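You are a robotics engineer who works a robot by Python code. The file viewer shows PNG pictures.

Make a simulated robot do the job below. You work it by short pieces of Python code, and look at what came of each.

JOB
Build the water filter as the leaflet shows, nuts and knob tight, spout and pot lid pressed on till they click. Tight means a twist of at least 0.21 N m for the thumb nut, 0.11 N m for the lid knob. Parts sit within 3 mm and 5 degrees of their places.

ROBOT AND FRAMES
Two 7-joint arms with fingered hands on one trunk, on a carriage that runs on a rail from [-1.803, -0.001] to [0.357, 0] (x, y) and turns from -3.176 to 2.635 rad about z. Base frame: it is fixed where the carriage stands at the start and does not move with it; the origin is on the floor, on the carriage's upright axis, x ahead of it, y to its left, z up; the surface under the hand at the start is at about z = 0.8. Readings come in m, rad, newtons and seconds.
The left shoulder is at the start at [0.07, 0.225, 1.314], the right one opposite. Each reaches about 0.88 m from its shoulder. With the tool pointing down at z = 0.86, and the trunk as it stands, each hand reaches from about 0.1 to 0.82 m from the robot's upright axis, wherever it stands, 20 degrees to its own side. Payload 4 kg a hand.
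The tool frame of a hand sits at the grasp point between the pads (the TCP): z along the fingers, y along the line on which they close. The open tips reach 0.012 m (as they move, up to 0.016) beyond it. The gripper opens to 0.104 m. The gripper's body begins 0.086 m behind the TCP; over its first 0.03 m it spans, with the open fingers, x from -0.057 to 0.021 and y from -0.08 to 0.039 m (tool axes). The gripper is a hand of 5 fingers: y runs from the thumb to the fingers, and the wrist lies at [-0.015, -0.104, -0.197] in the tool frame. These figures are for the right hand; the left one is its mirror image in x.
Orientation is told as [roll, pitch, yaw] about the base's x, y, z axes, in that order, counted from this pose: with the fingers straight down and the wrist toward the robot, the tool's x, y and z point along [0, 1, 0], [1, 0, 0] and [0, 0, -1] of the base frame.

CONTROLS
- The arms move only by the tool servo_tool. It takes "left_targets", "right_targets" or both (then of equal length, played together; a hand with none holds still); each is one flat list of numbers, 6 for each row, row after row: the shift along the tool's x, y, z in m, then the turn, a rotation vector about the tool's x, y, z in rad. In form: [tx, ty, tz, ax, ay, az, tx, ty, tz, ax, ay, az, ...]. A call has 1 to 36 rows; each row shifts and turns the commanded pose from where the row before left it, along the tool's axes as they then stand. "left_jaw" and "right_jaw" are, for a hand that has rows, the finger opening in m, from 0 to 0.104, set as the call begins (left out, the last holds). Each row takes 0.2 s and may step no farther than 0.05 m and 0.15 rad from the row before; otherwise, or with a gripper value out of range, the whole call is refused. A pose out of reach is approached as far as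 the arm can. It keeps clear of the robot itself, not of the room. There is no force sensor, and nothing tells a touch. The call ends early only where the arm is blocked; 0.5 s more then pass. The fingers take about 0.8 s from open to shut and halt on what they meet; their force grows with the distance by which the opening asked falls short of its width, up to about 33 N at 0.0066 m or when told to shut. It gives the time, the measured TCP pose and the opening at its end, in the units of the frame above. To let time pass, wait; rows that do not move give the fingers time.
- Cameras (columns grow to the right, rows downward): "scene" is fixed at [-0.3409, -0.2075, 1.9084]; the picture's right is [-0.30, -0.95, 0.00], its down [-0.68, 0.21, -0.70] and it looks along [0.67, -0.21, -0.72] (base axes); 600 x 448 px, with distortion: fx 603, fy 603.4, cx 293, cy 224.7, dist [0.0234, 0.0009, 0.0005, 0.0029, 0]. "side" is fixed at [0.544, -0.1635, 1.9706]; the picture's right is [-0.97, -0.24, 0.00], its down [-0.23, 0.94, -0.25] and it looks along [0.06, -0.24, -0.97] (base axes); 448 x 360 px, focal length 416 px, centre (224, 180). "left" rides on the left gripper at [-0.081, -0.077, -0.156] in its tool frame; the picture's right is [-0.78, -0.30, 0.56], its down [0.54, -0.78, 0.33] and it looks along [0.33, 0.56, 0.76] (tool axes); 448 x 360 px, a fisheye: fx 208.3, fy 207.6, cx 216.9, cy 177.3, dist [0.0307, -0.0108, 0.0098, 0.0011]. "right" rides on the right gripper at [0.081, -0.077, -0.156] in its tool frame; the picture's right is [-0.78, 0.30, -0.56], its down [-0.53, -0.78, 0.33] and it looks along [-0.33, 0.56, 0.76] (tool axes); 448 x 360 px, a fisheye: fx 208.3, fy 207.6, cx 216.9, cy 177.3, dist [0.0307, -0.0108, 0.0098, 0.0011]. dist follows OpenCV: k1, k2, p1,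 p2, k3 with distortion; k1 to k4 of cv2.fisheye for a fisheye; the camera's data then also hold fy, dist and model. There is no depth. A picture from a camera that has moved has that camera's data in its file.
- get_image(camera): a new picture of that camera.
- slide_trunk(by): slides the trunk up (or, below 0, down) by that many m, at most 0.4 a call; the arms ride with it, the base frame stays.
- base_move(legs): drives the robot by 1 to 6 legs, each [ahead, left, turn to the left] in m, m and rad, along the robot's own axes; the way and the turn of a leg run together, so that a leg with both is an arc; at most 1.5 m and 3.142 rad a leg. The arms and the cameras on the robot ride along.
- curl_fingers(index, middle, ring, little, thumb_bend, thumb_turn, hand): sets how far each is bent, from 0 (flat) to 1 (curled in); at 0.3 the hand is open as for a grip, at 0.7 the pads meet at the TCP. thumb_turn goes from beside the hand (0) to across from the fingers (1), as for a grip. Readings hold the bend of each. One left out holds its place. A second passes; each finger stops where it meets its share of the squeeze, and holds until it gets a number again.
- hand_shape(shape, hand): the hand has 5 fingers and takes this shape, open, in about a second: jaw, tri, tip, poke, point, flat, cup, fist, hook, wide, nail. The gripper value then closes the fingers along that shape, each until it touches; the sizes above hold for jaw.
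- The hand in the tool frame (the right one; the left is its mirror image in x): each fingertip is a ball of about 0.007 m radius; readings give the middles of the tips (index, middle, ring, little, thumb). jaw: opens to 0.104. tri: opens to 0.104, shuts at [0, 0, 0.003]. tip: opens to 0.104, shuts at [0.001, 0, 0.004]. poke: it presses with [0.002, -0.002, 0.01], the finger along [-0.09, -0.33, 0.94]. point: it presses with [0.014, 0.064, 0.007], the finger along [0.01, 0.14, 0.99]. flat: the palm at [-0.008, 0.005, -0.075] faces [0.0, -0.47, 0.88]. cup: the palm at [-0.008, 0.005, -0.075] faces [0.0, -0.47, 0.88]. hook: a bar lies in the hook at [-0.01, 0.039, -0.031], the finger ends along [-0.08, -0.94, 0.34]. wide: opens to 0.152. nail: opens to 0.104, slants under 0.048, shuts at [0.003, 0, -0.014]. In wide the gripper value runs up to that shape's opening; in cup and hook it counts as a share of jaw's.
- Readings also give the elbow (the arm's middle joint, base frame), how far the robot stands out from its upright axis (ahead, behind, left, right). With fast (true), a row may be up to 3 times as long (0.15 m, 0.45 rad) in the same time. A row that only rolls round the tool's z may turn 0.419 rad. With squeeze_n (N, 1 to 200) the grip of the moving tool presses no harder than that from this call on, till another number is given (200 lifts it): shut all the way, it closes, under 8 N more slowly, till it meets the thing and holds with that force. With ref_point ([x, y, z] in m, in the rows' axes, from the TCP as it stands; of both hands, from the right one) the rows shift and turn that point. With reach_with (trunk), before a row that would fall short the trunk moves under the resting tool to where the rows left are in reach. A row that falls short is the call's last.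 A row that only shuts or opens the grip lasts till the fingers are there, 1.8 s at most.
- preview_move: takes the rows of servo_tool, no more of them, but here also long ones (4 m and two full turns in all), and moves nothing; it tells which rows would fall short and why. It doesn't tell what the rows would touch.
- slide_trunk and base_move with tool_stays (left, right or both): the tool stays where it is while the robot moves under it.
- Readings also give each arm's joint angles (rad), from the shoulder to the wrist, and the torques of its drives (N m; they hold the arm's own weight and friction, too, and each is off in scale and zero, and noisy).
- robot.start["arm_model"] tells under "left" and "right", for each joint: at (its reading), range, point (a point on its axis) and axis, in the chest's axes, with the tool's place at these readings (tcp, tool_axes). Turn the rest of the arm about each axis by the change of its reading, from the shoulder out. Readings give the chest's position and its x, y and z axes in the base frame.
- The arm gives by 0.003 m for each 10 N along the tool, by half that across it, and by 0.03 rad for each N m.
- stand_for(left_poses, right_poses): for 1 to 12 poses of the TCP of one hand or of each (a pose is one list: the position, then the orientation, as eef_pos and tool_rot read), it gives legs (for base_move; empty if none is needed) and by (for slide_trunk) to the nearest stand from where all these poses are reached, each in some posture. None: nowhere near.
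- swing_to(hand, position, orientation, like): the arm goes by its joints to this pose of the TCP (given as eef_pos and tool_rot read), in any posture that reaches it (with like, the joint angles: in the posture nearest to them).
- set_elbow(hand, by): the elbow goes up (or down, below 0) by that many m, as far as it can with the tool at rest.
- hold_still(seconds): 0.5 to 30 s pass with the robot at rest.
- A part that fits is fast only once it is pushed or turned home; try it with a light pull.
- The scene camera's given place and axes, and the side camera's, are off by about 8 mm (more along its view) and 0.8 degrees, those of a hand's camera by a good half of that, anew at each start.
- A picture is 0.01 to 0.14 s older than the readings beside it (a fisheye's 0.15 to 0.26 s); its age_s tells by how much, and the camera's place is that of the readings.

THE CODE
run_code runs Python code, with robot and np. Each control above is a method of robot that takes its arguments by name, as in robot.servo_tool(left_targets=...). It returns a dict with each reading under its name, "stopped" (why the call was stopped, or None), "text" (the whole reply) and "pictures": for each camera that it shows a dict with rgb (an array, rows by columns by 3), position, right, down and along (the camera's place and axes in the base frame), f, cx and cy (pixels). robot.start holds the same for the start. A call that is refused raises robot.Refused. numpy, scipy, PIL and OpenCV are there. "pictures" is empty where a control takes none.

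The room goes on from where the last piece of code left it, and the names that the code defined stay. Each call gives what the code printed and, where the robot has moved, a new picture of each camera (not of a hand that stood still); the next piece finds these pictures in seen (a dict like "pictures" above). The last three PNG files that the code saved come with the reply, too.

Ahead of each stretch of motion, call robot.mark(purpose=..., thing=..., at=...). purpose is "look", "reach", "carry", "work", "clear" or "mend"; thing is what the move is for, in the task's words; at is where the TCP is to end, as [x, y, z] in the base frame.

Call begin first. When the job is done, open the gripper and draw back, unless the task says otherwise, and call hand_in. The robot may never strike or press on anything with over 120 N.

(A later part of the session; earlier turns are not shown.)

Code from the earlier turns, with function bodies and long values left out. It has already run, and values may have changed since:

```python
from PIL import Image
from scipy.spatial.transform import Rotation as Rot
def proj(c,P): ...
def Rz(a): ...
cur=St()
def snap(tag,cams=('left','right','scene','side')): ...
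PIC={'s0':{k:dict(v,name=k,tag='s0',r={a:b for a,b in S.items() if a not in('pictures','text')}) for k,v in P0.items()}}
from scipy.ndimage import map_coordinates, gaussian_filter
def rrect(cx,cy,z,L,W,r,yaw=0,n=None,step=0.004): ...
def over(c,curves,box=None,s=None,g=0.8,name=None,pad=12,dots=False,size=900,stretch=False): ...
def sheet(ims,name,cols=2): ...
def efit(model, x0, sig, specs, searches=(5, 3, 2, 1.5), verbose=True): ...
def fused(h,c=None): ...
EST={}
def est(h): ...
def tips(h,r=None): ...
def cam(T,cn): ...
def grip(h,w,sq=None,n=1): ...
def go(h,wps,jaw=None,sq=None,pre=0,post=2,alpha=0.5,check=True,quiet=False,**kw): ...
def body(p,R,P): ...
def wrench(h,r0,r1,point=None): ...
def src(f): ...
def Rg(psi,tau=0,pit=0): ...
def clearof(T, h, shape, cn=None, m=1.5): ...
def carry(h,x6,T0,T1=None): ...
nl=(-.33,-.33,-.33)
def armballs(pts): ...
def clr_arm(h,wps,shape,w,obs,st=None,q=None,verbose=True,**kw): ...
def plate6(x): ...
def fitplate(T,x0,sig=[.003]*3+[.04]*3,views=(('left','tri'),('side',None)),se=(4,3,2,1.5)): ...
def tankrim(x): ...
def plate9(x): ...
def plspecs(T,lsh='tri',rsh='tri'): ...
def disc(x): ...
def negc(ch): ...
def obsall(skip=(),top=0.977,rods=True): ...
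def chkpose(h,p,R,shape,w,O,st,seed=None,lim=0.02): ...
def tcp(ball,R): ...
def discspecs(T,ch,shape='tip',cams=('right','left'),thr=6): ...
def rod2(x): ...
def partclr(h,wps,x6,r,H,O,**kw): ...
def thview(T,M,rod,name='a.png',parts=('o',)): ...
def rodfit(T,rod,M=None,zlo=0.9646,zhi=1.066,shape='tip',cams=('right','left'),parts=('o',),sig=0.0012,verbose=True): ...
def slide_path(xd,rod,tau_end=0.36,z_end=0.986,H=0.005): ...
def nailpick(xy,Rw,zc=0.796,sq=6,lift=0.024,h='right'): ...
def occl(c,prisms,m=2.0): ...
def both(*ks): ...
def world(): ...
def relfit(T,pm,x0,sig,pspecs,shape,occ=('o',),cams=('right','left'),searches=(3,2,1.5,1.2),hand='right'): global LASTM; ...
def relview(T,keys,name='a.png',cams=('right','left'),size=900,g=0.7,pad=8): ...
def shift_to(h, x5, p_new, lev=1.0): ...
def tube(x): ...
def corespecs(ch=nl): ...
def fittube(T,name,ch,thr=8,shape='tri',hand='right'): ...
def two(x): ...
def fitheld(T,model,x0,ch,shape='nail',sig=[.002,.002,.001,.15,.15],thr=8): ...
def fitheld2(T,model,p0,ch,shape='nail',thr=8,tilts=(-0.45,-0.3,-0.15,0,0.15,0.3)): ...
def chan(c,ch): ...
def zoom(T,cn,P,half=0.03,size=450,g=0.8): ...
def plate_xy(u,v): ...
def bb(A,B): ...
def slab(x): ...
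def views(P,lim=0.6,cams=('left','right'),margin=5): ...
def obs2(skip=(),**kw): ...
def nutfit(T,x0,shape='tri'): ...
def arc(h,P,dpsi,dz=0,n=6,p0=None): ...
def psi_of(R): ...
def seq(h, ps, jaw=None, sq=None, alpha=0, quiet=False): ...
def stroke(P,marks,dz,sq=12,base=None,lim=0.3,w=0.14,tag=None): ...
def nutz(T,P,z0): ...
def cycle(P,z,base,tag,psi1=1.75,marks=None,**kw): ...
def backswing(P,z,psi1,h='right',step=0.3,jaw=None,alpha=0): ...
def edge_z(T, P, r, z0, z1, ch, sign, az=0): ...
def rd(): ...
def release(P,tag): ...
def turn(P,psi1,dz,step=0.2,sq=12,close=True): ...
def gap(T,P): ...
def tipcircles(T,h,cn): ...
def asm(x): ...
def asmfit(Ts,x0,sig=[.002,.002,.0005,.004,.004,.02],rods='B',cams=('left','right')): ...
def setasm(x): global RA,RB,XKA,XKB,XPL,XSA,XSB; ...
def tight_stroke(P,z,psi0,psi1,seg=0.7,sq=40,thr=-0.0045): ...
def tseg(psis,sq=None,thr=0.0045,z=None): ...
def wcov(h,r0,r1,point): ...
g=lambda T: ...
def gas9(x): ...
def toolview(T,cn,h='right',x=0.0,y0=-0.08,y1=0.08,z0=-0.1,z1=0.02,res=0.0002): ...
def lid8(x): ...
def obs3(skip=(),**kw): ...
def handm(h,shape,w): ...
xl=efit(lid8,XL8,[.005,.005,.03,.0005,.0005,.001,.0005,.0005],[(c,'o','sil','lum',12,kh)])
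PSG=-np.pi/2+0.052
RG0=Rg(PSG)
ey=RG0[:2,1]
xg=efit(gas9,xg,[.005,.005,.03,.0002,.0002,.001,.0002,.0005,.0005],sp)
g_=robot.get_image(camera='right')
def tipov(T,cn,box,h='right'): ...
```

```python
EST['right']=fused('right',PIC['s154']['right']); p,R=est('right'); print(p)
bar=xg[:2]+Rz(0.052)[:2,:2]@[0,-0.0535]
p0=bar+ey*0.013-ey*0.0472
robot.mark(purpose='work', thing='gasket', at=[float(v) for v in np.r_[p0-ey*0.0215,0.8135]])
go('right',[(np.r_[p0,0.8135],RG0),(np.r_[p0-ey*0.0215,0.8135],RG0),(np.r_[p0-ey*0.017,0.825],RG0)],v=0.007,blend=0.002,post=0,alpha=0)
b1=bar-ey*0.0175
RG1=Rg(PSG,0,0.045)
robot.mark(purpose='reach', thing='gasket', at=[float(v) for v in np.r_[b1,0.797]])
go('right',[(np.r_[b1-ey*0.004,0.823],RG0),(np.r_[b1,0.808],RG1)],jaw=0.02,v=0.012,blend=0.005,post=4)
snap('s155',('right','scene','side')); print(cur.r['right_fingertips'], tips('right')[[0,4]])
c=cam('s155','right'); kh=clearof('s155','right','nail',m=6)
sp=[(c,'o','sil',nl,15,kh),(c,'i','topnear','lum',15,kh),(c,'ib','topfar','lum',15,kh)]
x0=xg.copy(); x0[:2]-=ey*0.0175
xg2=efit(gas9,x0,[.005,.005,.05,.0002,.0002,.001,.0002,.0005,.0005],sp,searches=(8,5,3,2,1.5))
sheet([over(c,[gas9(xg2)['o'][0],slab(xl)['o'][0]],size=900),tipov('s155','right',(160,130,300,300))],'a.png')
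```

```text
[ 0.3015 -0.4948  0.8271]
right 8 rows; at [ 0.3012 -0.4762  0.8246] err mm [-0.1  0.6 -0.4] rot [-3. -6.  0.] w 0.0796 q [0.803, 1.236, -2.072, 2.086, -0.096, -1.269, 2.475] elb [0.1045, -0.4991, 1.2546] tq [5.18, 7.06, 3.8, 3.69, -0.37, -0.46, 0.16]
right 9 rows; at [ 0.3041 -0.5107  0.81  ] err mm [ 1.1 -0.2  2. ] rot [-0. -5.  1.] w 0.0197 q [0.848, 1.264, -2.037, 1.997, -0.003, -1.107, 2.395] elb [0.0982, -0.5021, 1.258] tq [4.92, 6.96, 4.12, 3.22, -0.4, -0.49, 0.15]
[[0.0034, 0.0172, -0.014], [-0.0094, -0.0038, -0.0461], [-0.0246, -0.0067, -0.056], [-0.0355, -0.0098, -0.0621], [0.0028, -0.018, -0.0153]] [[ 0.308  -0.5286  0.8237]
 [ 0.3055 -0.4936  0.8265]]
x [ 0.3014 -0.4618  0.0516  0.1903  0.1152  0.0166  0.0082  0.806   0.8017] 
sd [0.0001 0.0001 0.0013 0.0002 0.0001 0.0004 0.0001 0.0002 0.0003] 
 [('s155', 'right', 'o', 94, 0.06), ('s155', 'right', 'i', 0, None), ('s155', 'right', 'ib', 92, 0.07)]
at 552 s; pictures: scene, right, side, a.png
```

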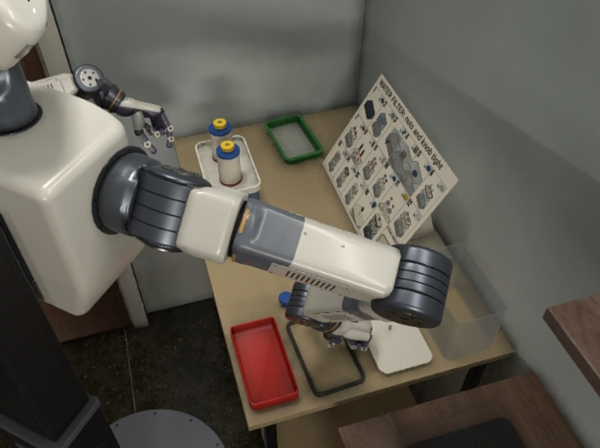

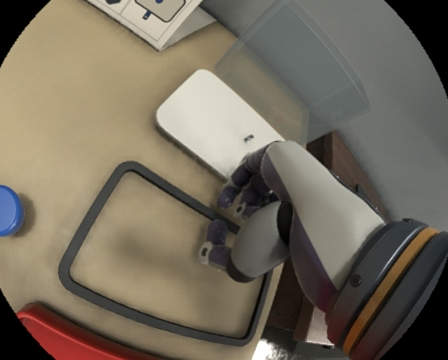

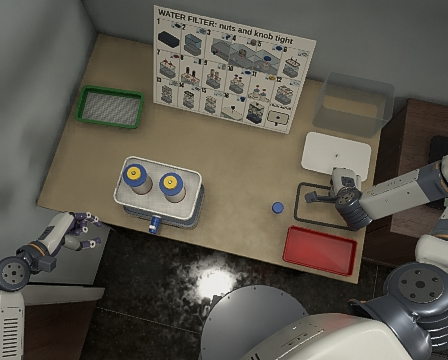

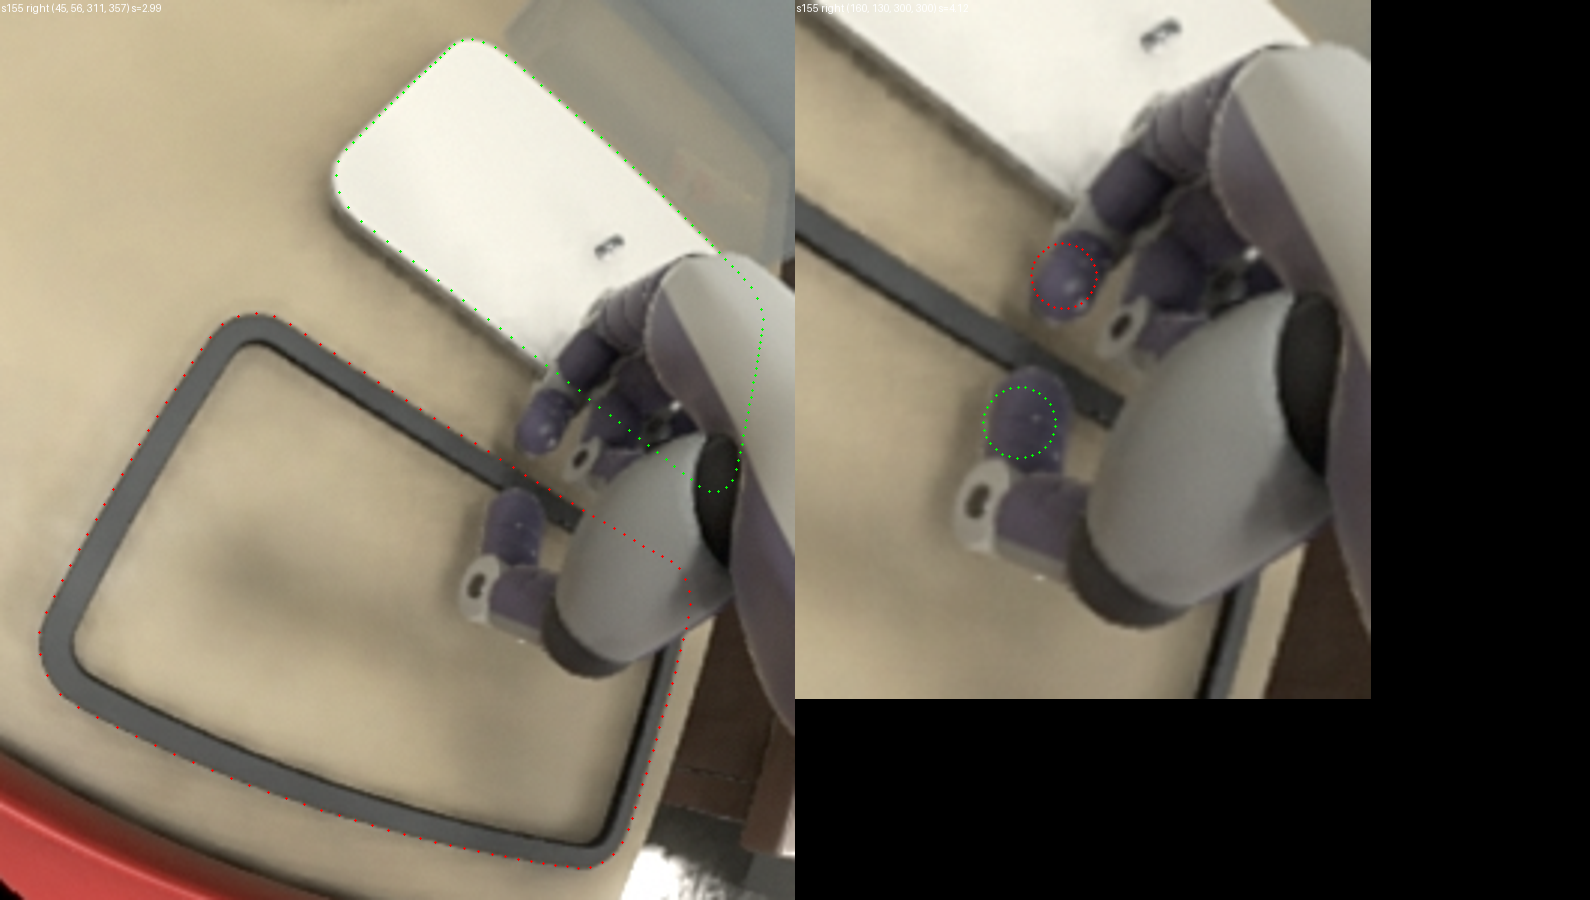

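```python
bar=xg2[:2]+Rz(xg2[2])[:2,:2]@[0,-0.0535]; print(bar)
EST['right']=fused('right',PIC['s155']['right']); r0=rd()
pp=bar-ey*0.0035-RG0[:2,0]*0.003
go('right',[(np.r_[pp,0.803],RG1),(np.r_[pp,0.796],RG1)],v=0.006,blend=0,alpha=0,post=1); print(wrench('right',r0,cur.r))
grip('right',0.0,sq=7,n=3)
robot.mark(purpose='carry', thing='gasket', at=[0.755,-0.418,0.974])
go('right',[(np.r_[pp,0.826],RG1)],v=0.008,post=3,alpha=0.5)
snap('s156',('right','left','scene','side')); print(cur.r['right_fingertips'],cur.r['right_gripper_width'])
GD=dict(L=0.1902,W=0.1151,r=0.0167,b=0.0082,t=0.0042)
def gas6(x):
    R=Rot.from_rotvec(x[3:6]).as_matrix(); L,W,r,b,t=[GD[k] for k in 'LWrbt']; f=lambda z,k:body(x[:3],R,rrect(0,0,z,L-2*k,W-2*k,r-k))
    return {'o':(f(t,0),f(0,0)),'i':(f(t,b),f(0,b)),'ib':(f(0,b),f(-0.001,b))}
c=cam('s156','right'); kh=clearof('s156','right','nail',m=6)
x0=np.r_[xg2[0],xg2[1]+0.0035,0.828,0,0,xg2[2]]
sheet([over(c,[gas6(x0)['o'][0]],size=900),zoom('s156','left',(0.3,-0.46,0.82),half=0.12,size=900)],'a.png')
```

```text
[ 0.3042 -0.5152]
right 5 rows; at [ 0.301  -0.5121  0.7956] err mm [ 0.  -0.2 -0.4] rot [-2. -5.  2.] w 0.0197 q [0.817, 1.234, -2.035, 1.944, -0.024, -1.086, 2.426] elb [0.1046, -0.5027, 1.25] tq [5.01, 6.84, 4.29, 2.69, -0.48, -0.55, 0.24]
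[ 0.37 -1.01 -1.66 -0.06 -0.06 -0.05]
right grip w 0.0037 tips [[0.0038, 0.0067, -0.0138], [-0.008, -0.0036, -0.0568], [-0.0247, -0.006, -0.0637], [-0.036, -0.0074, -0.0694], [0.0023, -0.0119, -0.0154]] bend [0.75, 0.99, 1.0, 1.0, 0.5, 1.0] pos [0.3, -0.5116, 0.7947] None
right 8 rows; at [ 0.3004 -0.5127  0.8243] err mm [-0.6 -0.8 -1.7] rot [-2. -5.  2.] w 0.0018 q [0.85, 1.309, -2.012, 2.04, 0.007, -1.108, 2.358] elb [0.0873, -0.4986, 1.2697] tq [4.41, 6.21, 4.19, 3.06, -0.42, -0.45, 0.2]
[[0.0039, 0.0055, -0.0135], [-0.0079, -0.0017, -0.0593], [-0.0254, -0.0057, -0.0667], [-0.0375, -0.0056, -0.0702], [0.0031, -0.0117, -0.0146]] 0.0018
at 558 s; pictures: scene, right, side, a.png
```

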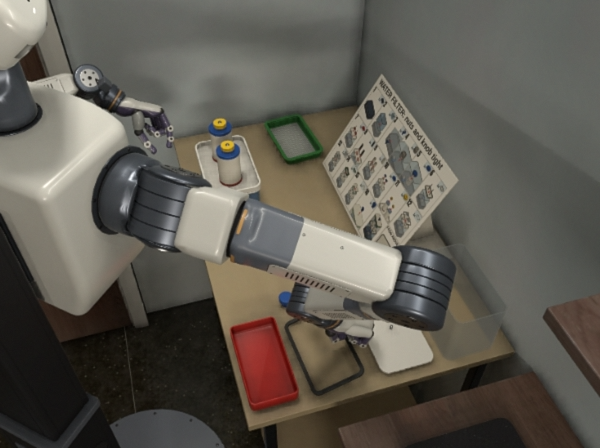

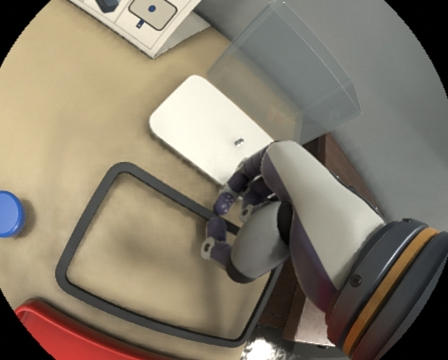

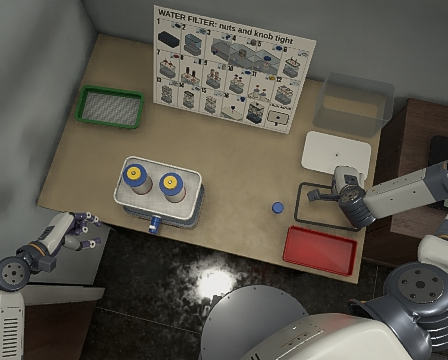

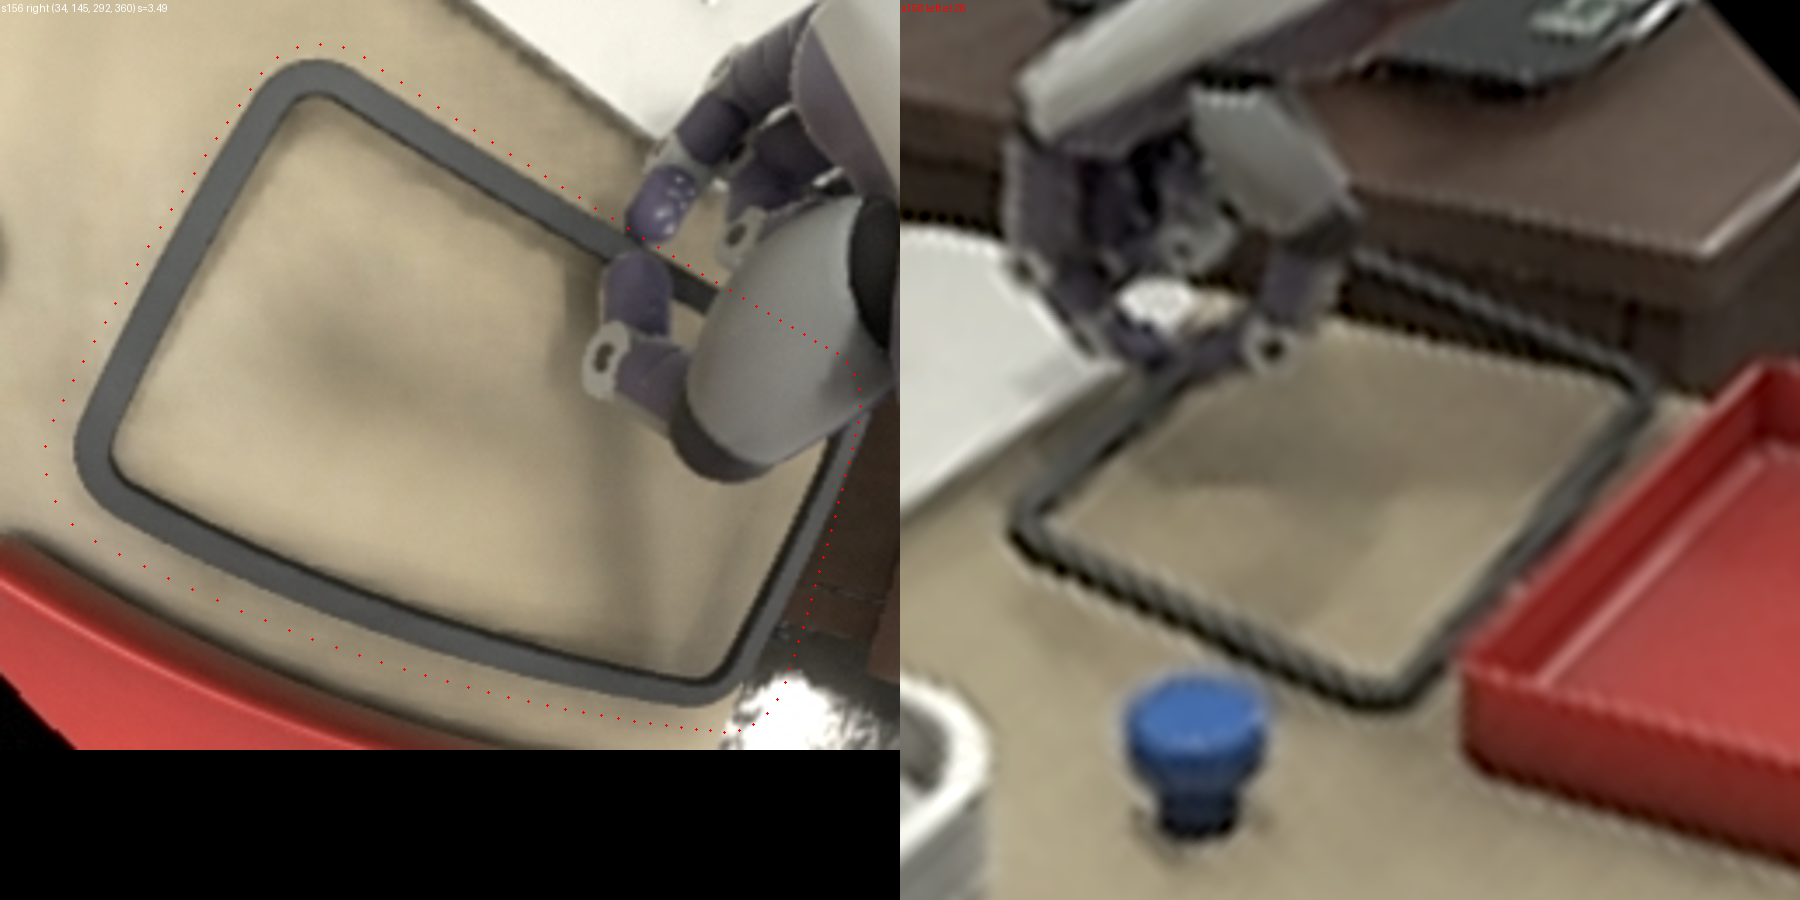

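```python
def gasfit(T,x0,sig=[.005,.005,.005,.1,.05,.05],cams=('right',),searches=(10,6,4,3,2,1.5),extra=None):
    sp=[]
    for cn in cams:
        c=cam(T,cn); kh=clearof(T,'right','nail',cn=cn,m=6)
        if extra: kh=both(kh,extra(c))
        sp+=[(c,'o','sil',nl,15,kh),(c,'i','topnear','lum',15,kh),(c,'ib','topfar','lum',15,kh)]
    return efit(gas6,x0,sig,sp,searches=searches)
x6=gasfit('s156',np.r_[xg2[0],xg2[1]+0.001,0.816,-0.22,0,xg2[2]])
M=gas6(x6); print(M['o'][1][[3,39,63,99]])
p,R=fused('right',PIC['s156']['right']); Rk=Rot.from_rotvec(x6[3:]).as_matrix()
print('bar in tool',(body(x6[:3],Rk,[[0,-0.0535,0.002]])-p)@R)
sheet([over(cam('s156','right'),[M['o'][0],M['i'][0]],size=900),over(cam('s156','left'),[M['o'][0],M['o'][1]],size=900)],'a.png')
```

```text
x [ 0.3    -0.458   0.8176 -0.2287  0.0327  0.0621] 
sd [0.0001 0.0002 0.0002 0.0095 0.0027 0.0014] 
 [('s156', 'right', 'o', 77, 0.08), ('s156', 'right', 'i', 0, None), ('s156', 'right', 'ib', 89, 0.07)]
[[ 0.3844 -0.4001  0.8019]
 [ 0.205  -0.414   0.8098]
 [ 0.2155 -0.5159  0.8333]
 [ 0.3949 -0.5019  0.8254]]
bar in tool [[ 0.0033 -0.0033 -0.0072]]
at 558 s; pictures: a.png
```

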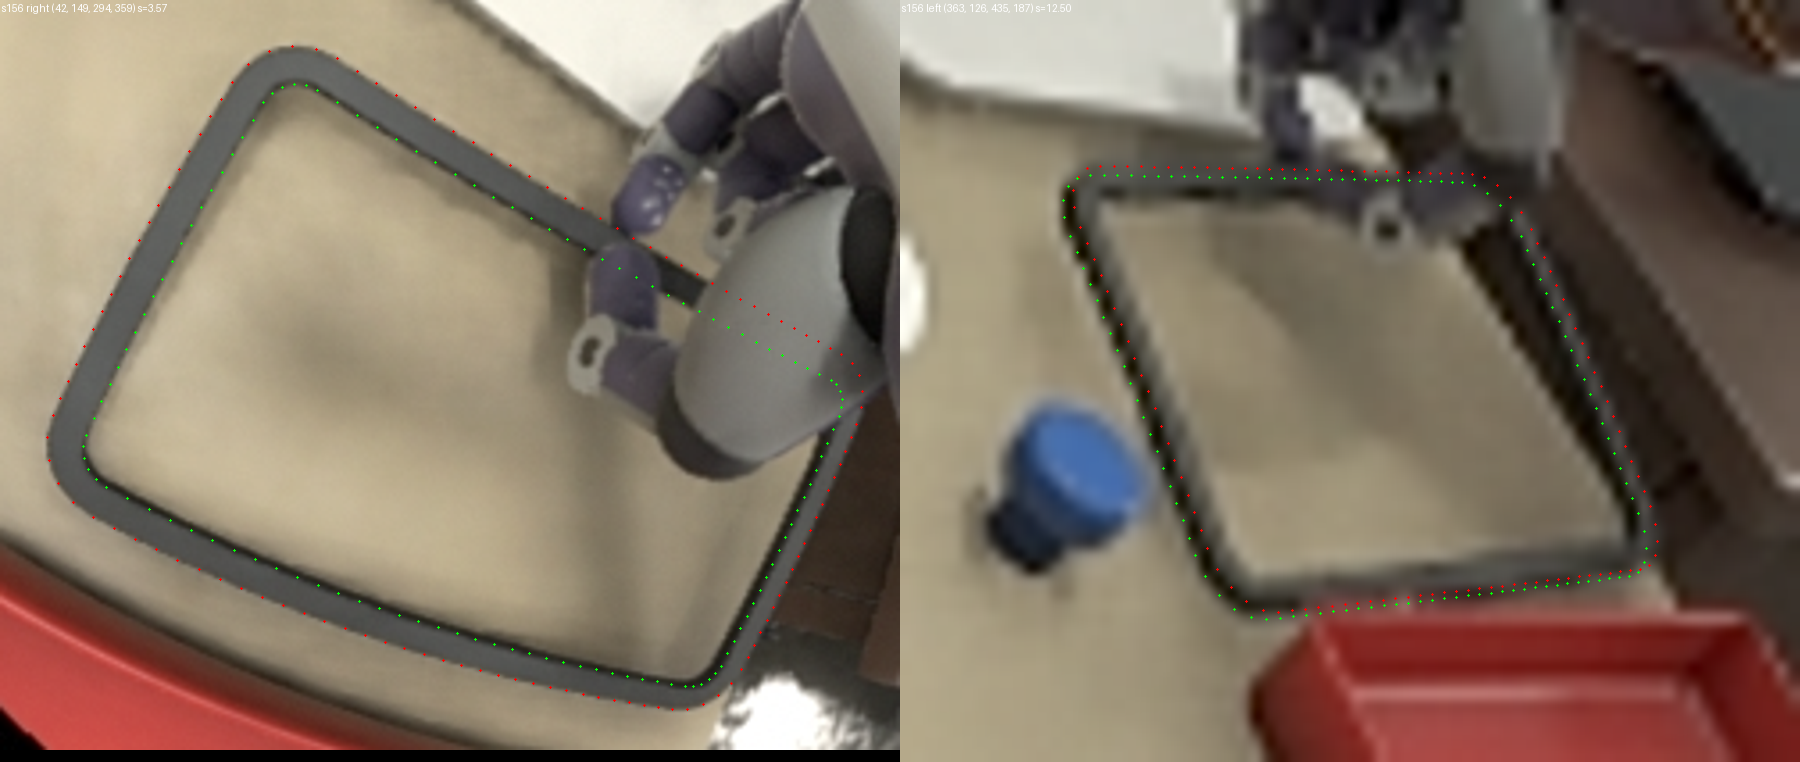

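```python
p,R=est('right')
go('right',[(p+[0,0,0.032],R)],v=0.008,post=3,alpha=0.5)
snap('s157',('right','left')); print(cur.r['right_fingertips'],cur.r['right_gripper_width'])
x7=gasfit('s157',carry('right',x6,'s156','s157'),sig=[.005,.005,.01,.2,.05,.05],searches=(14,10,6,4,3,2,1.5))
M=gas6(x7); print(M['o'][1][[3,39,63,99]])
p,R=fused('right',PIC['s157']['right']); Rk=Rot.from_rotvec(x7[3:]).as_matrix()
print('bar in tool',(body(x7[:3],Rk,[[0,-0.0535,0.002]])-p)@R)
sheet([over(cam('s157','right'),[M['o'][0],M['i'][0]],size=900),over(cam('s157','left'),[M['o'][0],M['o'][1]],size=900)],'a.png')
```

```text
right 8 rows; at [ 0.301  -0.5125  0.8568] err mm [ 0.3 -0.2 -0.4] rot [-0. -2.  1.] w 0.0019 q [0.883, 1.389, -1.983, 2.136, 0.047, -1.133, 2.285] elb [0.0695, -0.4957, 1.2861] tq [4.12, 6.47, 4.49, 3.18, -0.52, -0.38, 0.24]
[[0.0039, 0.0055, -0.0135], [-0.0079, -0.0017, -0.0593], [-0.0246, -0.0046, -0.065], [-0.0375, -0.0056, -0.0702], [0.0031, -0.0117, -0.0146]] 0.0019
x [ 0.3    -0.4596  0.8411 -0.2953  0.0498  0.0539] 
sd [0.0002 0.0003 0.0003 0.0137 0.005  0.0019] 
 [('s157', 'right', 'o', 90, 0.24), ('s157', 'right', 'i', 0, None), ('s157', 'right', 'ib', 72, 0.16)]
[[ 0.3847 -0.4036  0.8204]
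 [ 0.2052 -0.4154  0.8317]
 [ 0.2153 -0.5156  0.8619]
 [ 0.3947 -0.5038  0.8506]]
bar in tool [[ 0.0025 -0.0023 -0.0017]]
at 560 s; pictures: scene, right, side, a.png
```

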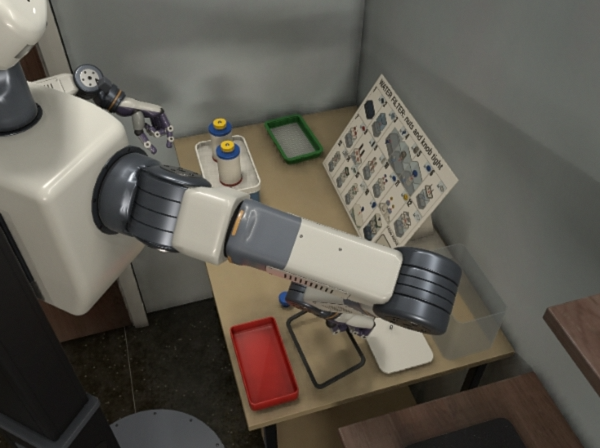

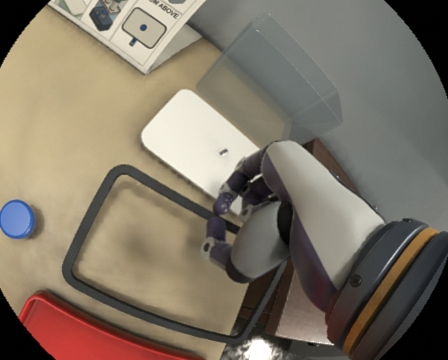

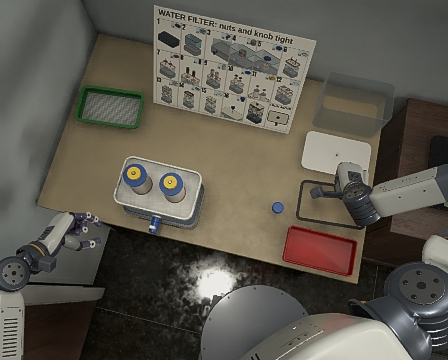

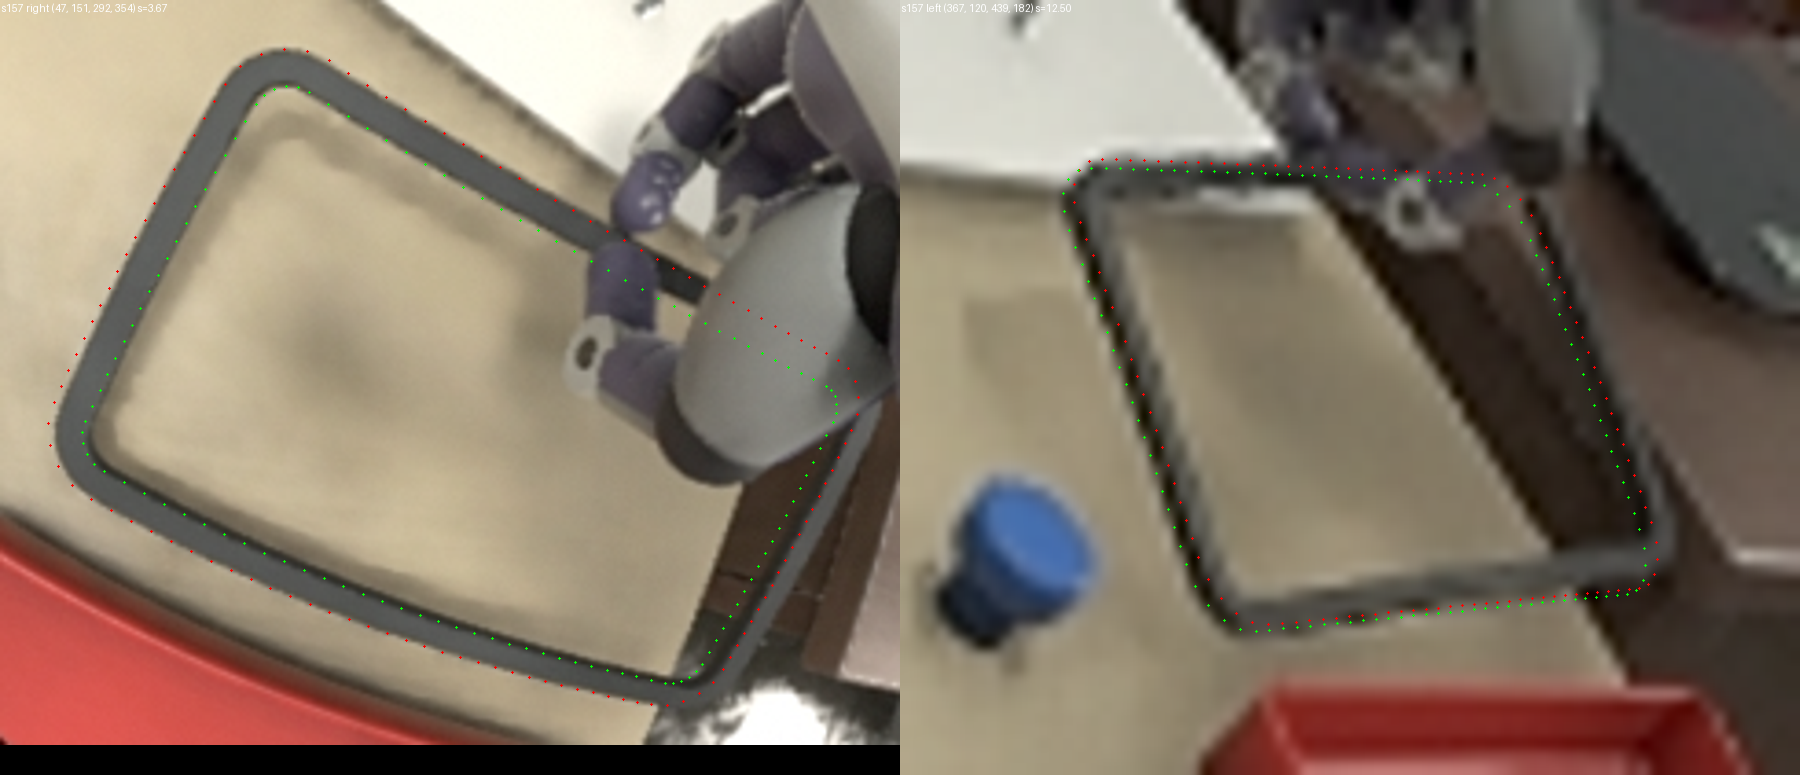

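```python
def gas_from(T,a,pt=(0.0033,-0.0033,-0.0072)):
    p,R=fused('right',PIC[T]['right']); Rk=Rot.from_rotvec(a).as_matrix(); return np.r_[p+R@np.array(pt)-Rk@[0,-0.0535,0.002],a]
def darkscore(c,x,kh):
    R=Rot.from_rotvec(x[3:6]).as_matrix(); P=body(x[:3],R,rrect(0,0,0.003,GD['L']-0.008,GD['W']-0.008,0.0127)); q=proj(c,P); ok=kh(P,q)&(q[:,0]>1)&(q[:,0]<446)&(q[:,1]>1)&(q[:,1]<358)
    v=np.stack([map_coordinates(c['rgb'][...,k].astype(float),[q[ok,1],q[ok,0]],order=1) for k in range(3)],1)
    return np.mean((v.mean(1)<125)&(np.abs(v[:,0]-v[:,2])<14))
def gas_search(T,a0,rng=(0.35,0.3,0.06)):
    c=cam(T,'right'); kh=clearof(T,'right','nail',m=5); best=[]
    for a in np.linspace(-1,1,15)*rng[0]+a0[0]:
        for b in np.linspace(-1,1,15)*rng[1]+a0[1]:
            for g_ in np.linspace(-1,1,5)*rng[2]+a0[2]:
                x=gas_from(T,np.array([a,b,g_])); best.append((darkscore(c,x,kh),a,b,g_))
    best.sort(reverse=True); print(np.round(best[:3],2)); return gas_from(T,np.array(best[0][1:]))
x7=gasfit('s157',gas_search('s157',[-0.3,0.05,0.06]),sig=[.002,.002,.003,.1,.1,.05],searches=(4,3,2,1.5))
M=gas6(x7); print(M['o'][1][[3,39,63,99]])
p,R=fused('right',PIC['s157']['right']); Rk=Rot.from_rotvec(x7[3:]).as_matrix()
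print('bar in tool',(body(x7[:3],Rk,[[0,-0.0535,0.002]])-p)@R)
sheet([over(cam('s157','right'),[M['o'][0],M['i'][0]],size=900),over(cam('s157','left'),[M['o'][0],M['o'][1]],size=900)],'a.png')
```

```text
[[ 1.   -0.3   0.09  0.09]
 [ 1.   -0.3   0.09  0.06]
 [ 1.   -0.3   0.05  0.06]]
x [ 0.2997 -0.4594  0.8455 -0.3378  0.0941  0.0714] 
sd [0.0002 0.0004 0.0008 0.0218 0.0064 0.0019] 
 [('s157', 'right', 'o', 73, 0.08), ('s157', 'right', 'i', 0, None), ('s157', 'right', 'ib', 74, 0.08)]
[[ 0.3827 -0.4035  0.8185]
 [ 0.2041 -0.4167  0.8385]
 [ 0.2168 -0.5153  0.8725]
 [ 0.3953 -0.5021  0.8525]]
bar in tool [[ 0.0037 -0.0036 -0.008 ]]
at 560 s; pictures: a.png
```

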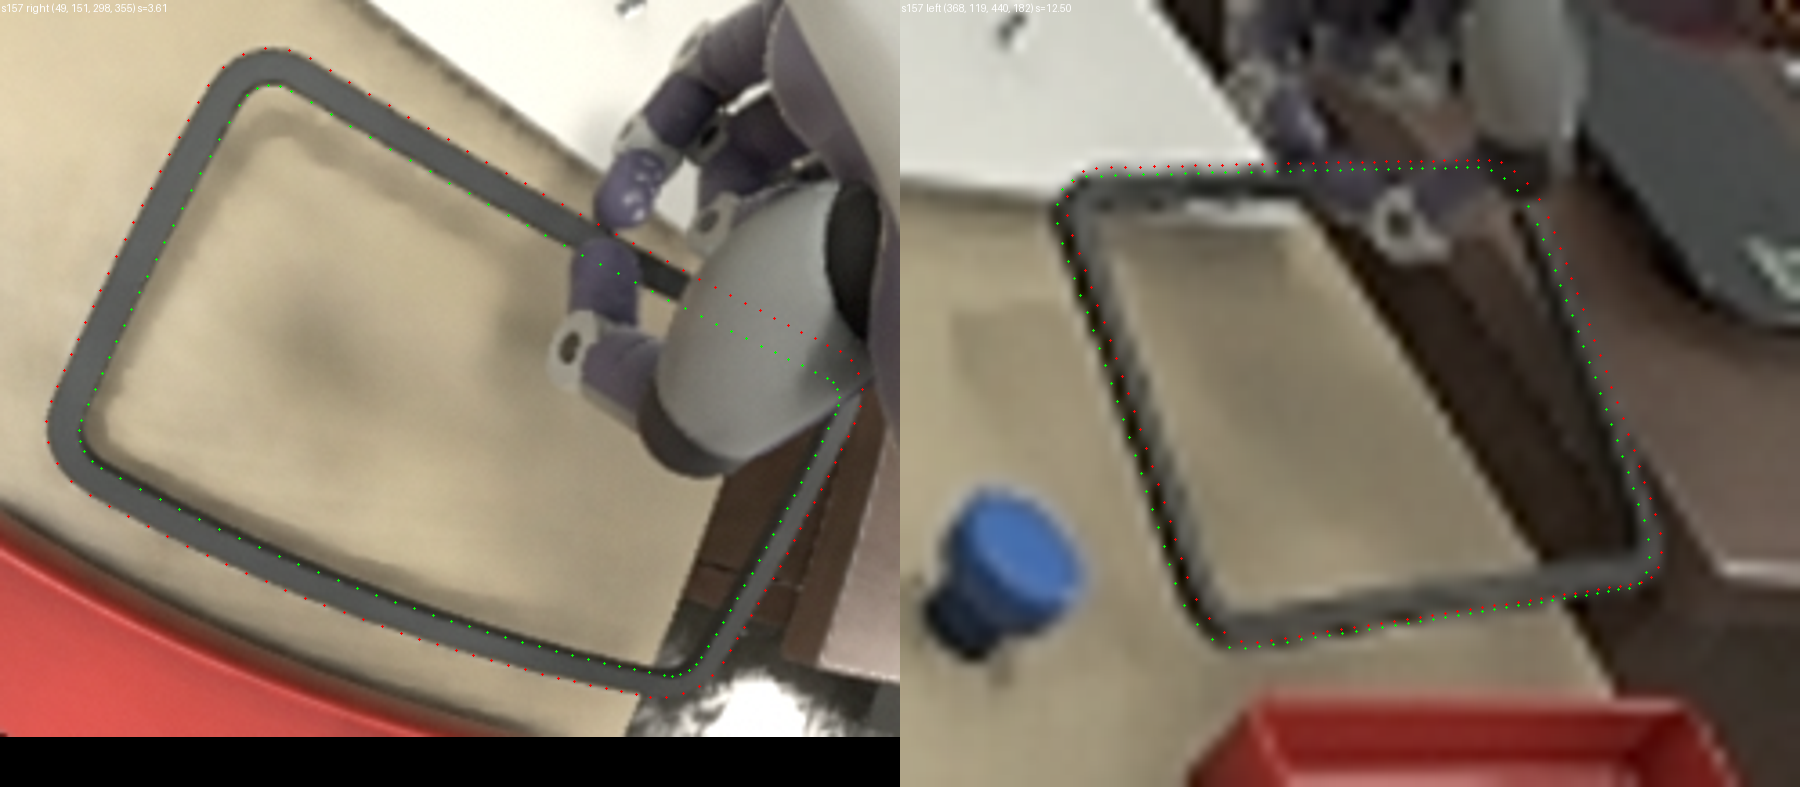

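```python
cur.r=robot.hold_still(seconds=1.5); snap('s158',('right','left')); print(cur.r['time_s'],cur.r['right_fingertips'],cur.r['right_gripper_width'])
x8=gasfit('s158',x7,sig=[.002,.002,.003,.1,.1,.05],searches=(5,4,3,2,1.5))
M=gas6(x8); print(M['o'][1][[3,39,63,99]])
p,R=fused('right',PIC['s158']['right']); Rk=Rot.from_rotvec(x8[3:]).as_matrix()
print('bar in tool',(body(x8[:3],Rk,[[0,-0.0535,0.002]])-p)@R)
d=np.abs(PIC['s158']['right']['rgb'].astype(int)-PIC['s157']['right']['rgb']).sum(2); Image.fromarray(np.clip(d*2,0,255).astype(np.uint8)).resize((896,720)).save('a.png')
```

```text
561.2 [[0.0041, 0.0073, -0.0129], [-0.0079, -0.0017, -0.0593], [-0.0246, -0.0046, -0.065], [-0.0375, -0.0056, -0.0702], [0.003, -0.012, -0.0162]] 0.0036
x [ 0.3061 -0.4609  0.849  -0.0747  0.1029 -0.0181] 
sd [0.0002 0.0003 0.0003 0.0176 0.0083 0.0025] 
 [('s158', 'right', 'o', 60, 0.23), ('s158', 'right', 'i', 0, None), ('s158', 'right', 'ib', 41, 0.21)]
[[ 0.3946 -0.4086  0.8359]
 [ 0.2154 -0.4083  0.8545]
 [ 0.2176 -0.5131  0.8621]
 [ 0.3968 -0.5134  0.8434]]
bar in tool [[0.0045 0.0019 0.0016]]
at 561 s; pictures: scene, side, a.png
```

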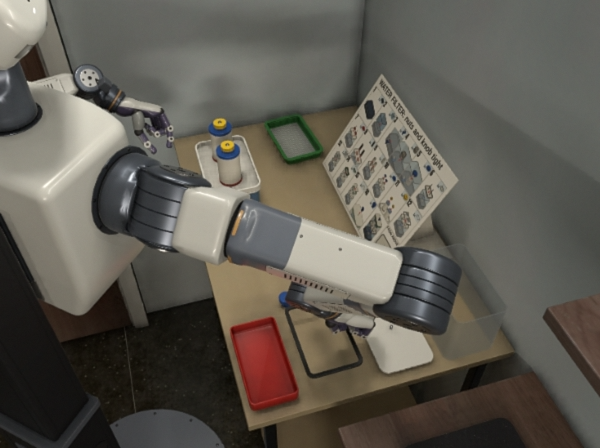

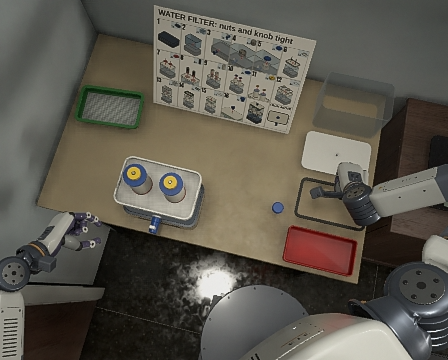

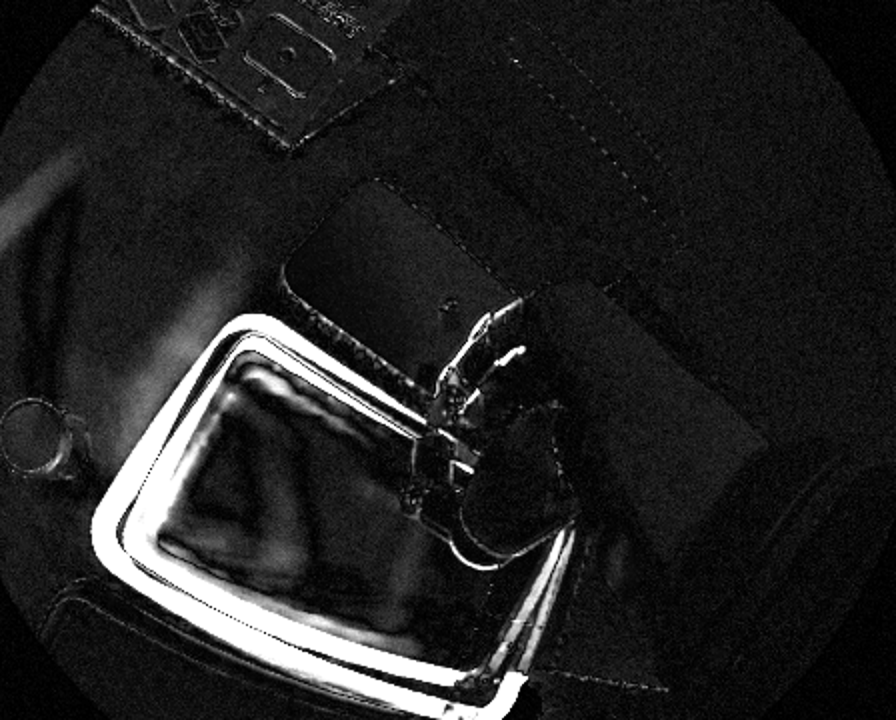

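```python
x8=gasfit('s158',gas_search('s158',[-0.1,0.0,0.0],rng=(0.45,0.3,0.1)),sig=[.003,.003,.004,.1,.1,.05],searches=(6,4,3,2,1.5))
M=gas6(x8); print(M['o'][1][[3,39,63,99]])
p,R=fused('right',PIC['s158']['right']); Rk=Rot.from_rotvec(x8[3:]).as_matrix()
print('bar in tool',(body(x8[:3],Rk,[[0,-0.0535,0.002]])-p)@R)
sheet([over(cam('s158','right'),[M['o'][0],M['i'][0]],size=900),over(cam('s158','left'),[M['o'][0],M['o'][1]],size=900)],'a.png')
```

```text
[[ 1.   -0.04  0.17 -0.05]
 [ 1.   -0.04  0.13  0.  ]
 [ 1.   -0.04  0.13 -0.05]]
x [ 0.305  -0.4562  0.8606 -0.0481  0.1035 -0.0189] 
sd [0.0001 0.0002 0.0002 0.0096 0.0045 0.0015] 
 [('s158', 'right', 'o', 60, 0.14), ('s158', 'right', 'i', 0, None), ('s158', 'right', 'ib', 81, 0.09)]
[[ 0.3936 -0.4038  0.8489]
 [ 0.2144 -0.4036  0.8676]
 [ 0.2164 -0.5086  0.8723]
 [ 0.3955 -0.5088  0.8536]]
bar in tool [[ 0.0035 -0.0031 -0.0084]]
at 561 s; pictures: a.png
```

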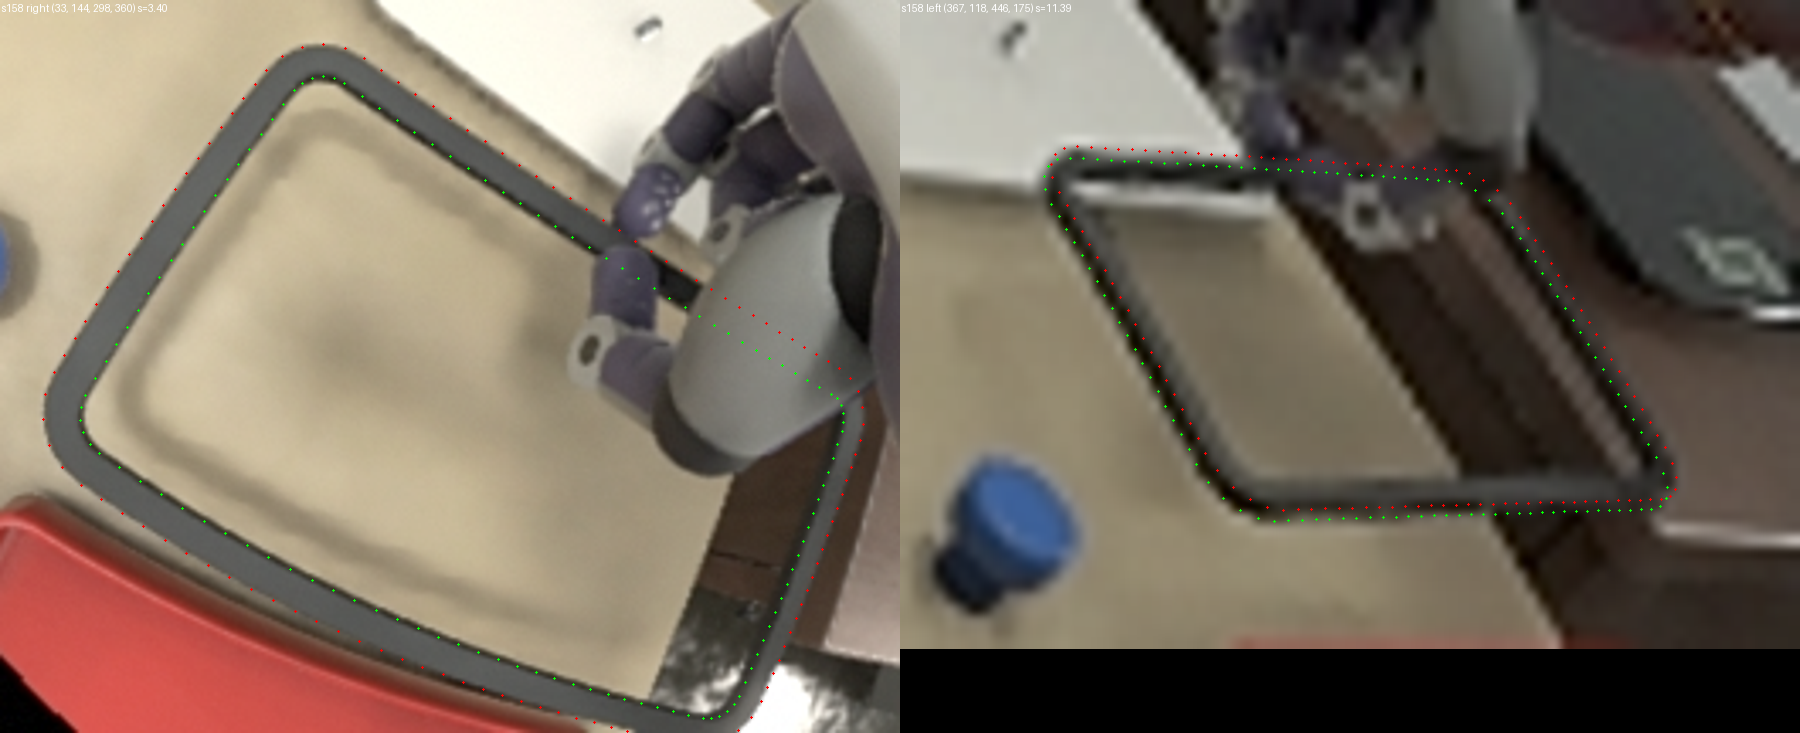

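```python
for T in ('s159','s160'):
    cur.r=robot.hold_still(seconds=0.7); snap(T,('right','left')); print(cur.r['time_s'],cur.r['right_fingertips'],cur.r['right_gripper_width'])
    x8=gasfit(T,gas_search(T,[-0.1,0.05,0.0],rng=(0.35,0.25,0.1)),sig=[.003,.003,.004,.1,.1,.05],searches=(6,4,3,2,1.5))
    p,R=fused('right',PIC[T]['right']); Rk=Rot.from_rotvec(x8[3:]).as_matrix()
    print('bar in tool',(body(x8[:3],Rk,[[0,-0.0535,0.002]])-p)@R)
M=gas6(x8)
sheet([over(cam(T,'right'),[M['o'][0],M['i'][0]],size=900),over(cam(T,'left'),[M['o'][0],M['o'][1]],size=900)],'a.png')
```

```text
561.9 [[0.0041, 0.0073, -0.0129], [-0.0079, -0.0017, -0.0593], [-0.0246, -0.0046, -0.065], [-0.0375, -0.0056, -0.0702], [0.0018, -0.0126, -0.0161]] 0.0027
[[ 1.    0.05  0.09  0.1 ]
 [ 1.   -0.    0.16  0.1 ]
 [ 1.   -0.    0.12  0.1 ]]
x [ 0.2992 -0.4563  0.8632 -0.0008  0.1142  0.0829] 
sd [0.0001 0.0002 0.0002 0.0113 0.0048 0.0017] 
 [('s159', 'right', 'o', 62, 0.16), ('s159', 'right', 'i', 0, None), ('s159', 'right', 'ib', 78, 0.08)]
bar in tool [[ 0.0031 -0.0031 -0.0082]]
562.6 [[0.0041, 0.0073, -0.0129], [-0.0079, -0.0017, -0.0593], [-0.0246, -0.0046, -0.065], [-0.0375, -0.0056, -0.0702], [0.0018, -0.0126, -0.0161]] 0.0027
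[[ 1.    0.05  0.09  0.1 ]
 [ 1.   -0.    0.16  0.1 ]
 [ 1.   -0.    0.12  0.1 ]]
x [ 0.2992 -0.4563  0.8632 -0.0012  0.114   0.083 ] 
sd [0.0001 0.0002 0.0002 0.0113 0.0048 0.0017] 
 [('s160', 'right', 'o', 59, 0.14), ('s160', 'right', 'i', 0, None), ('s160', 'right', 'ib', 78, 0.08)]
bar in tool [[ 0.0031 -0.0031 -0.0082]]
at 563 s; pictures: scene, side, a.png
```

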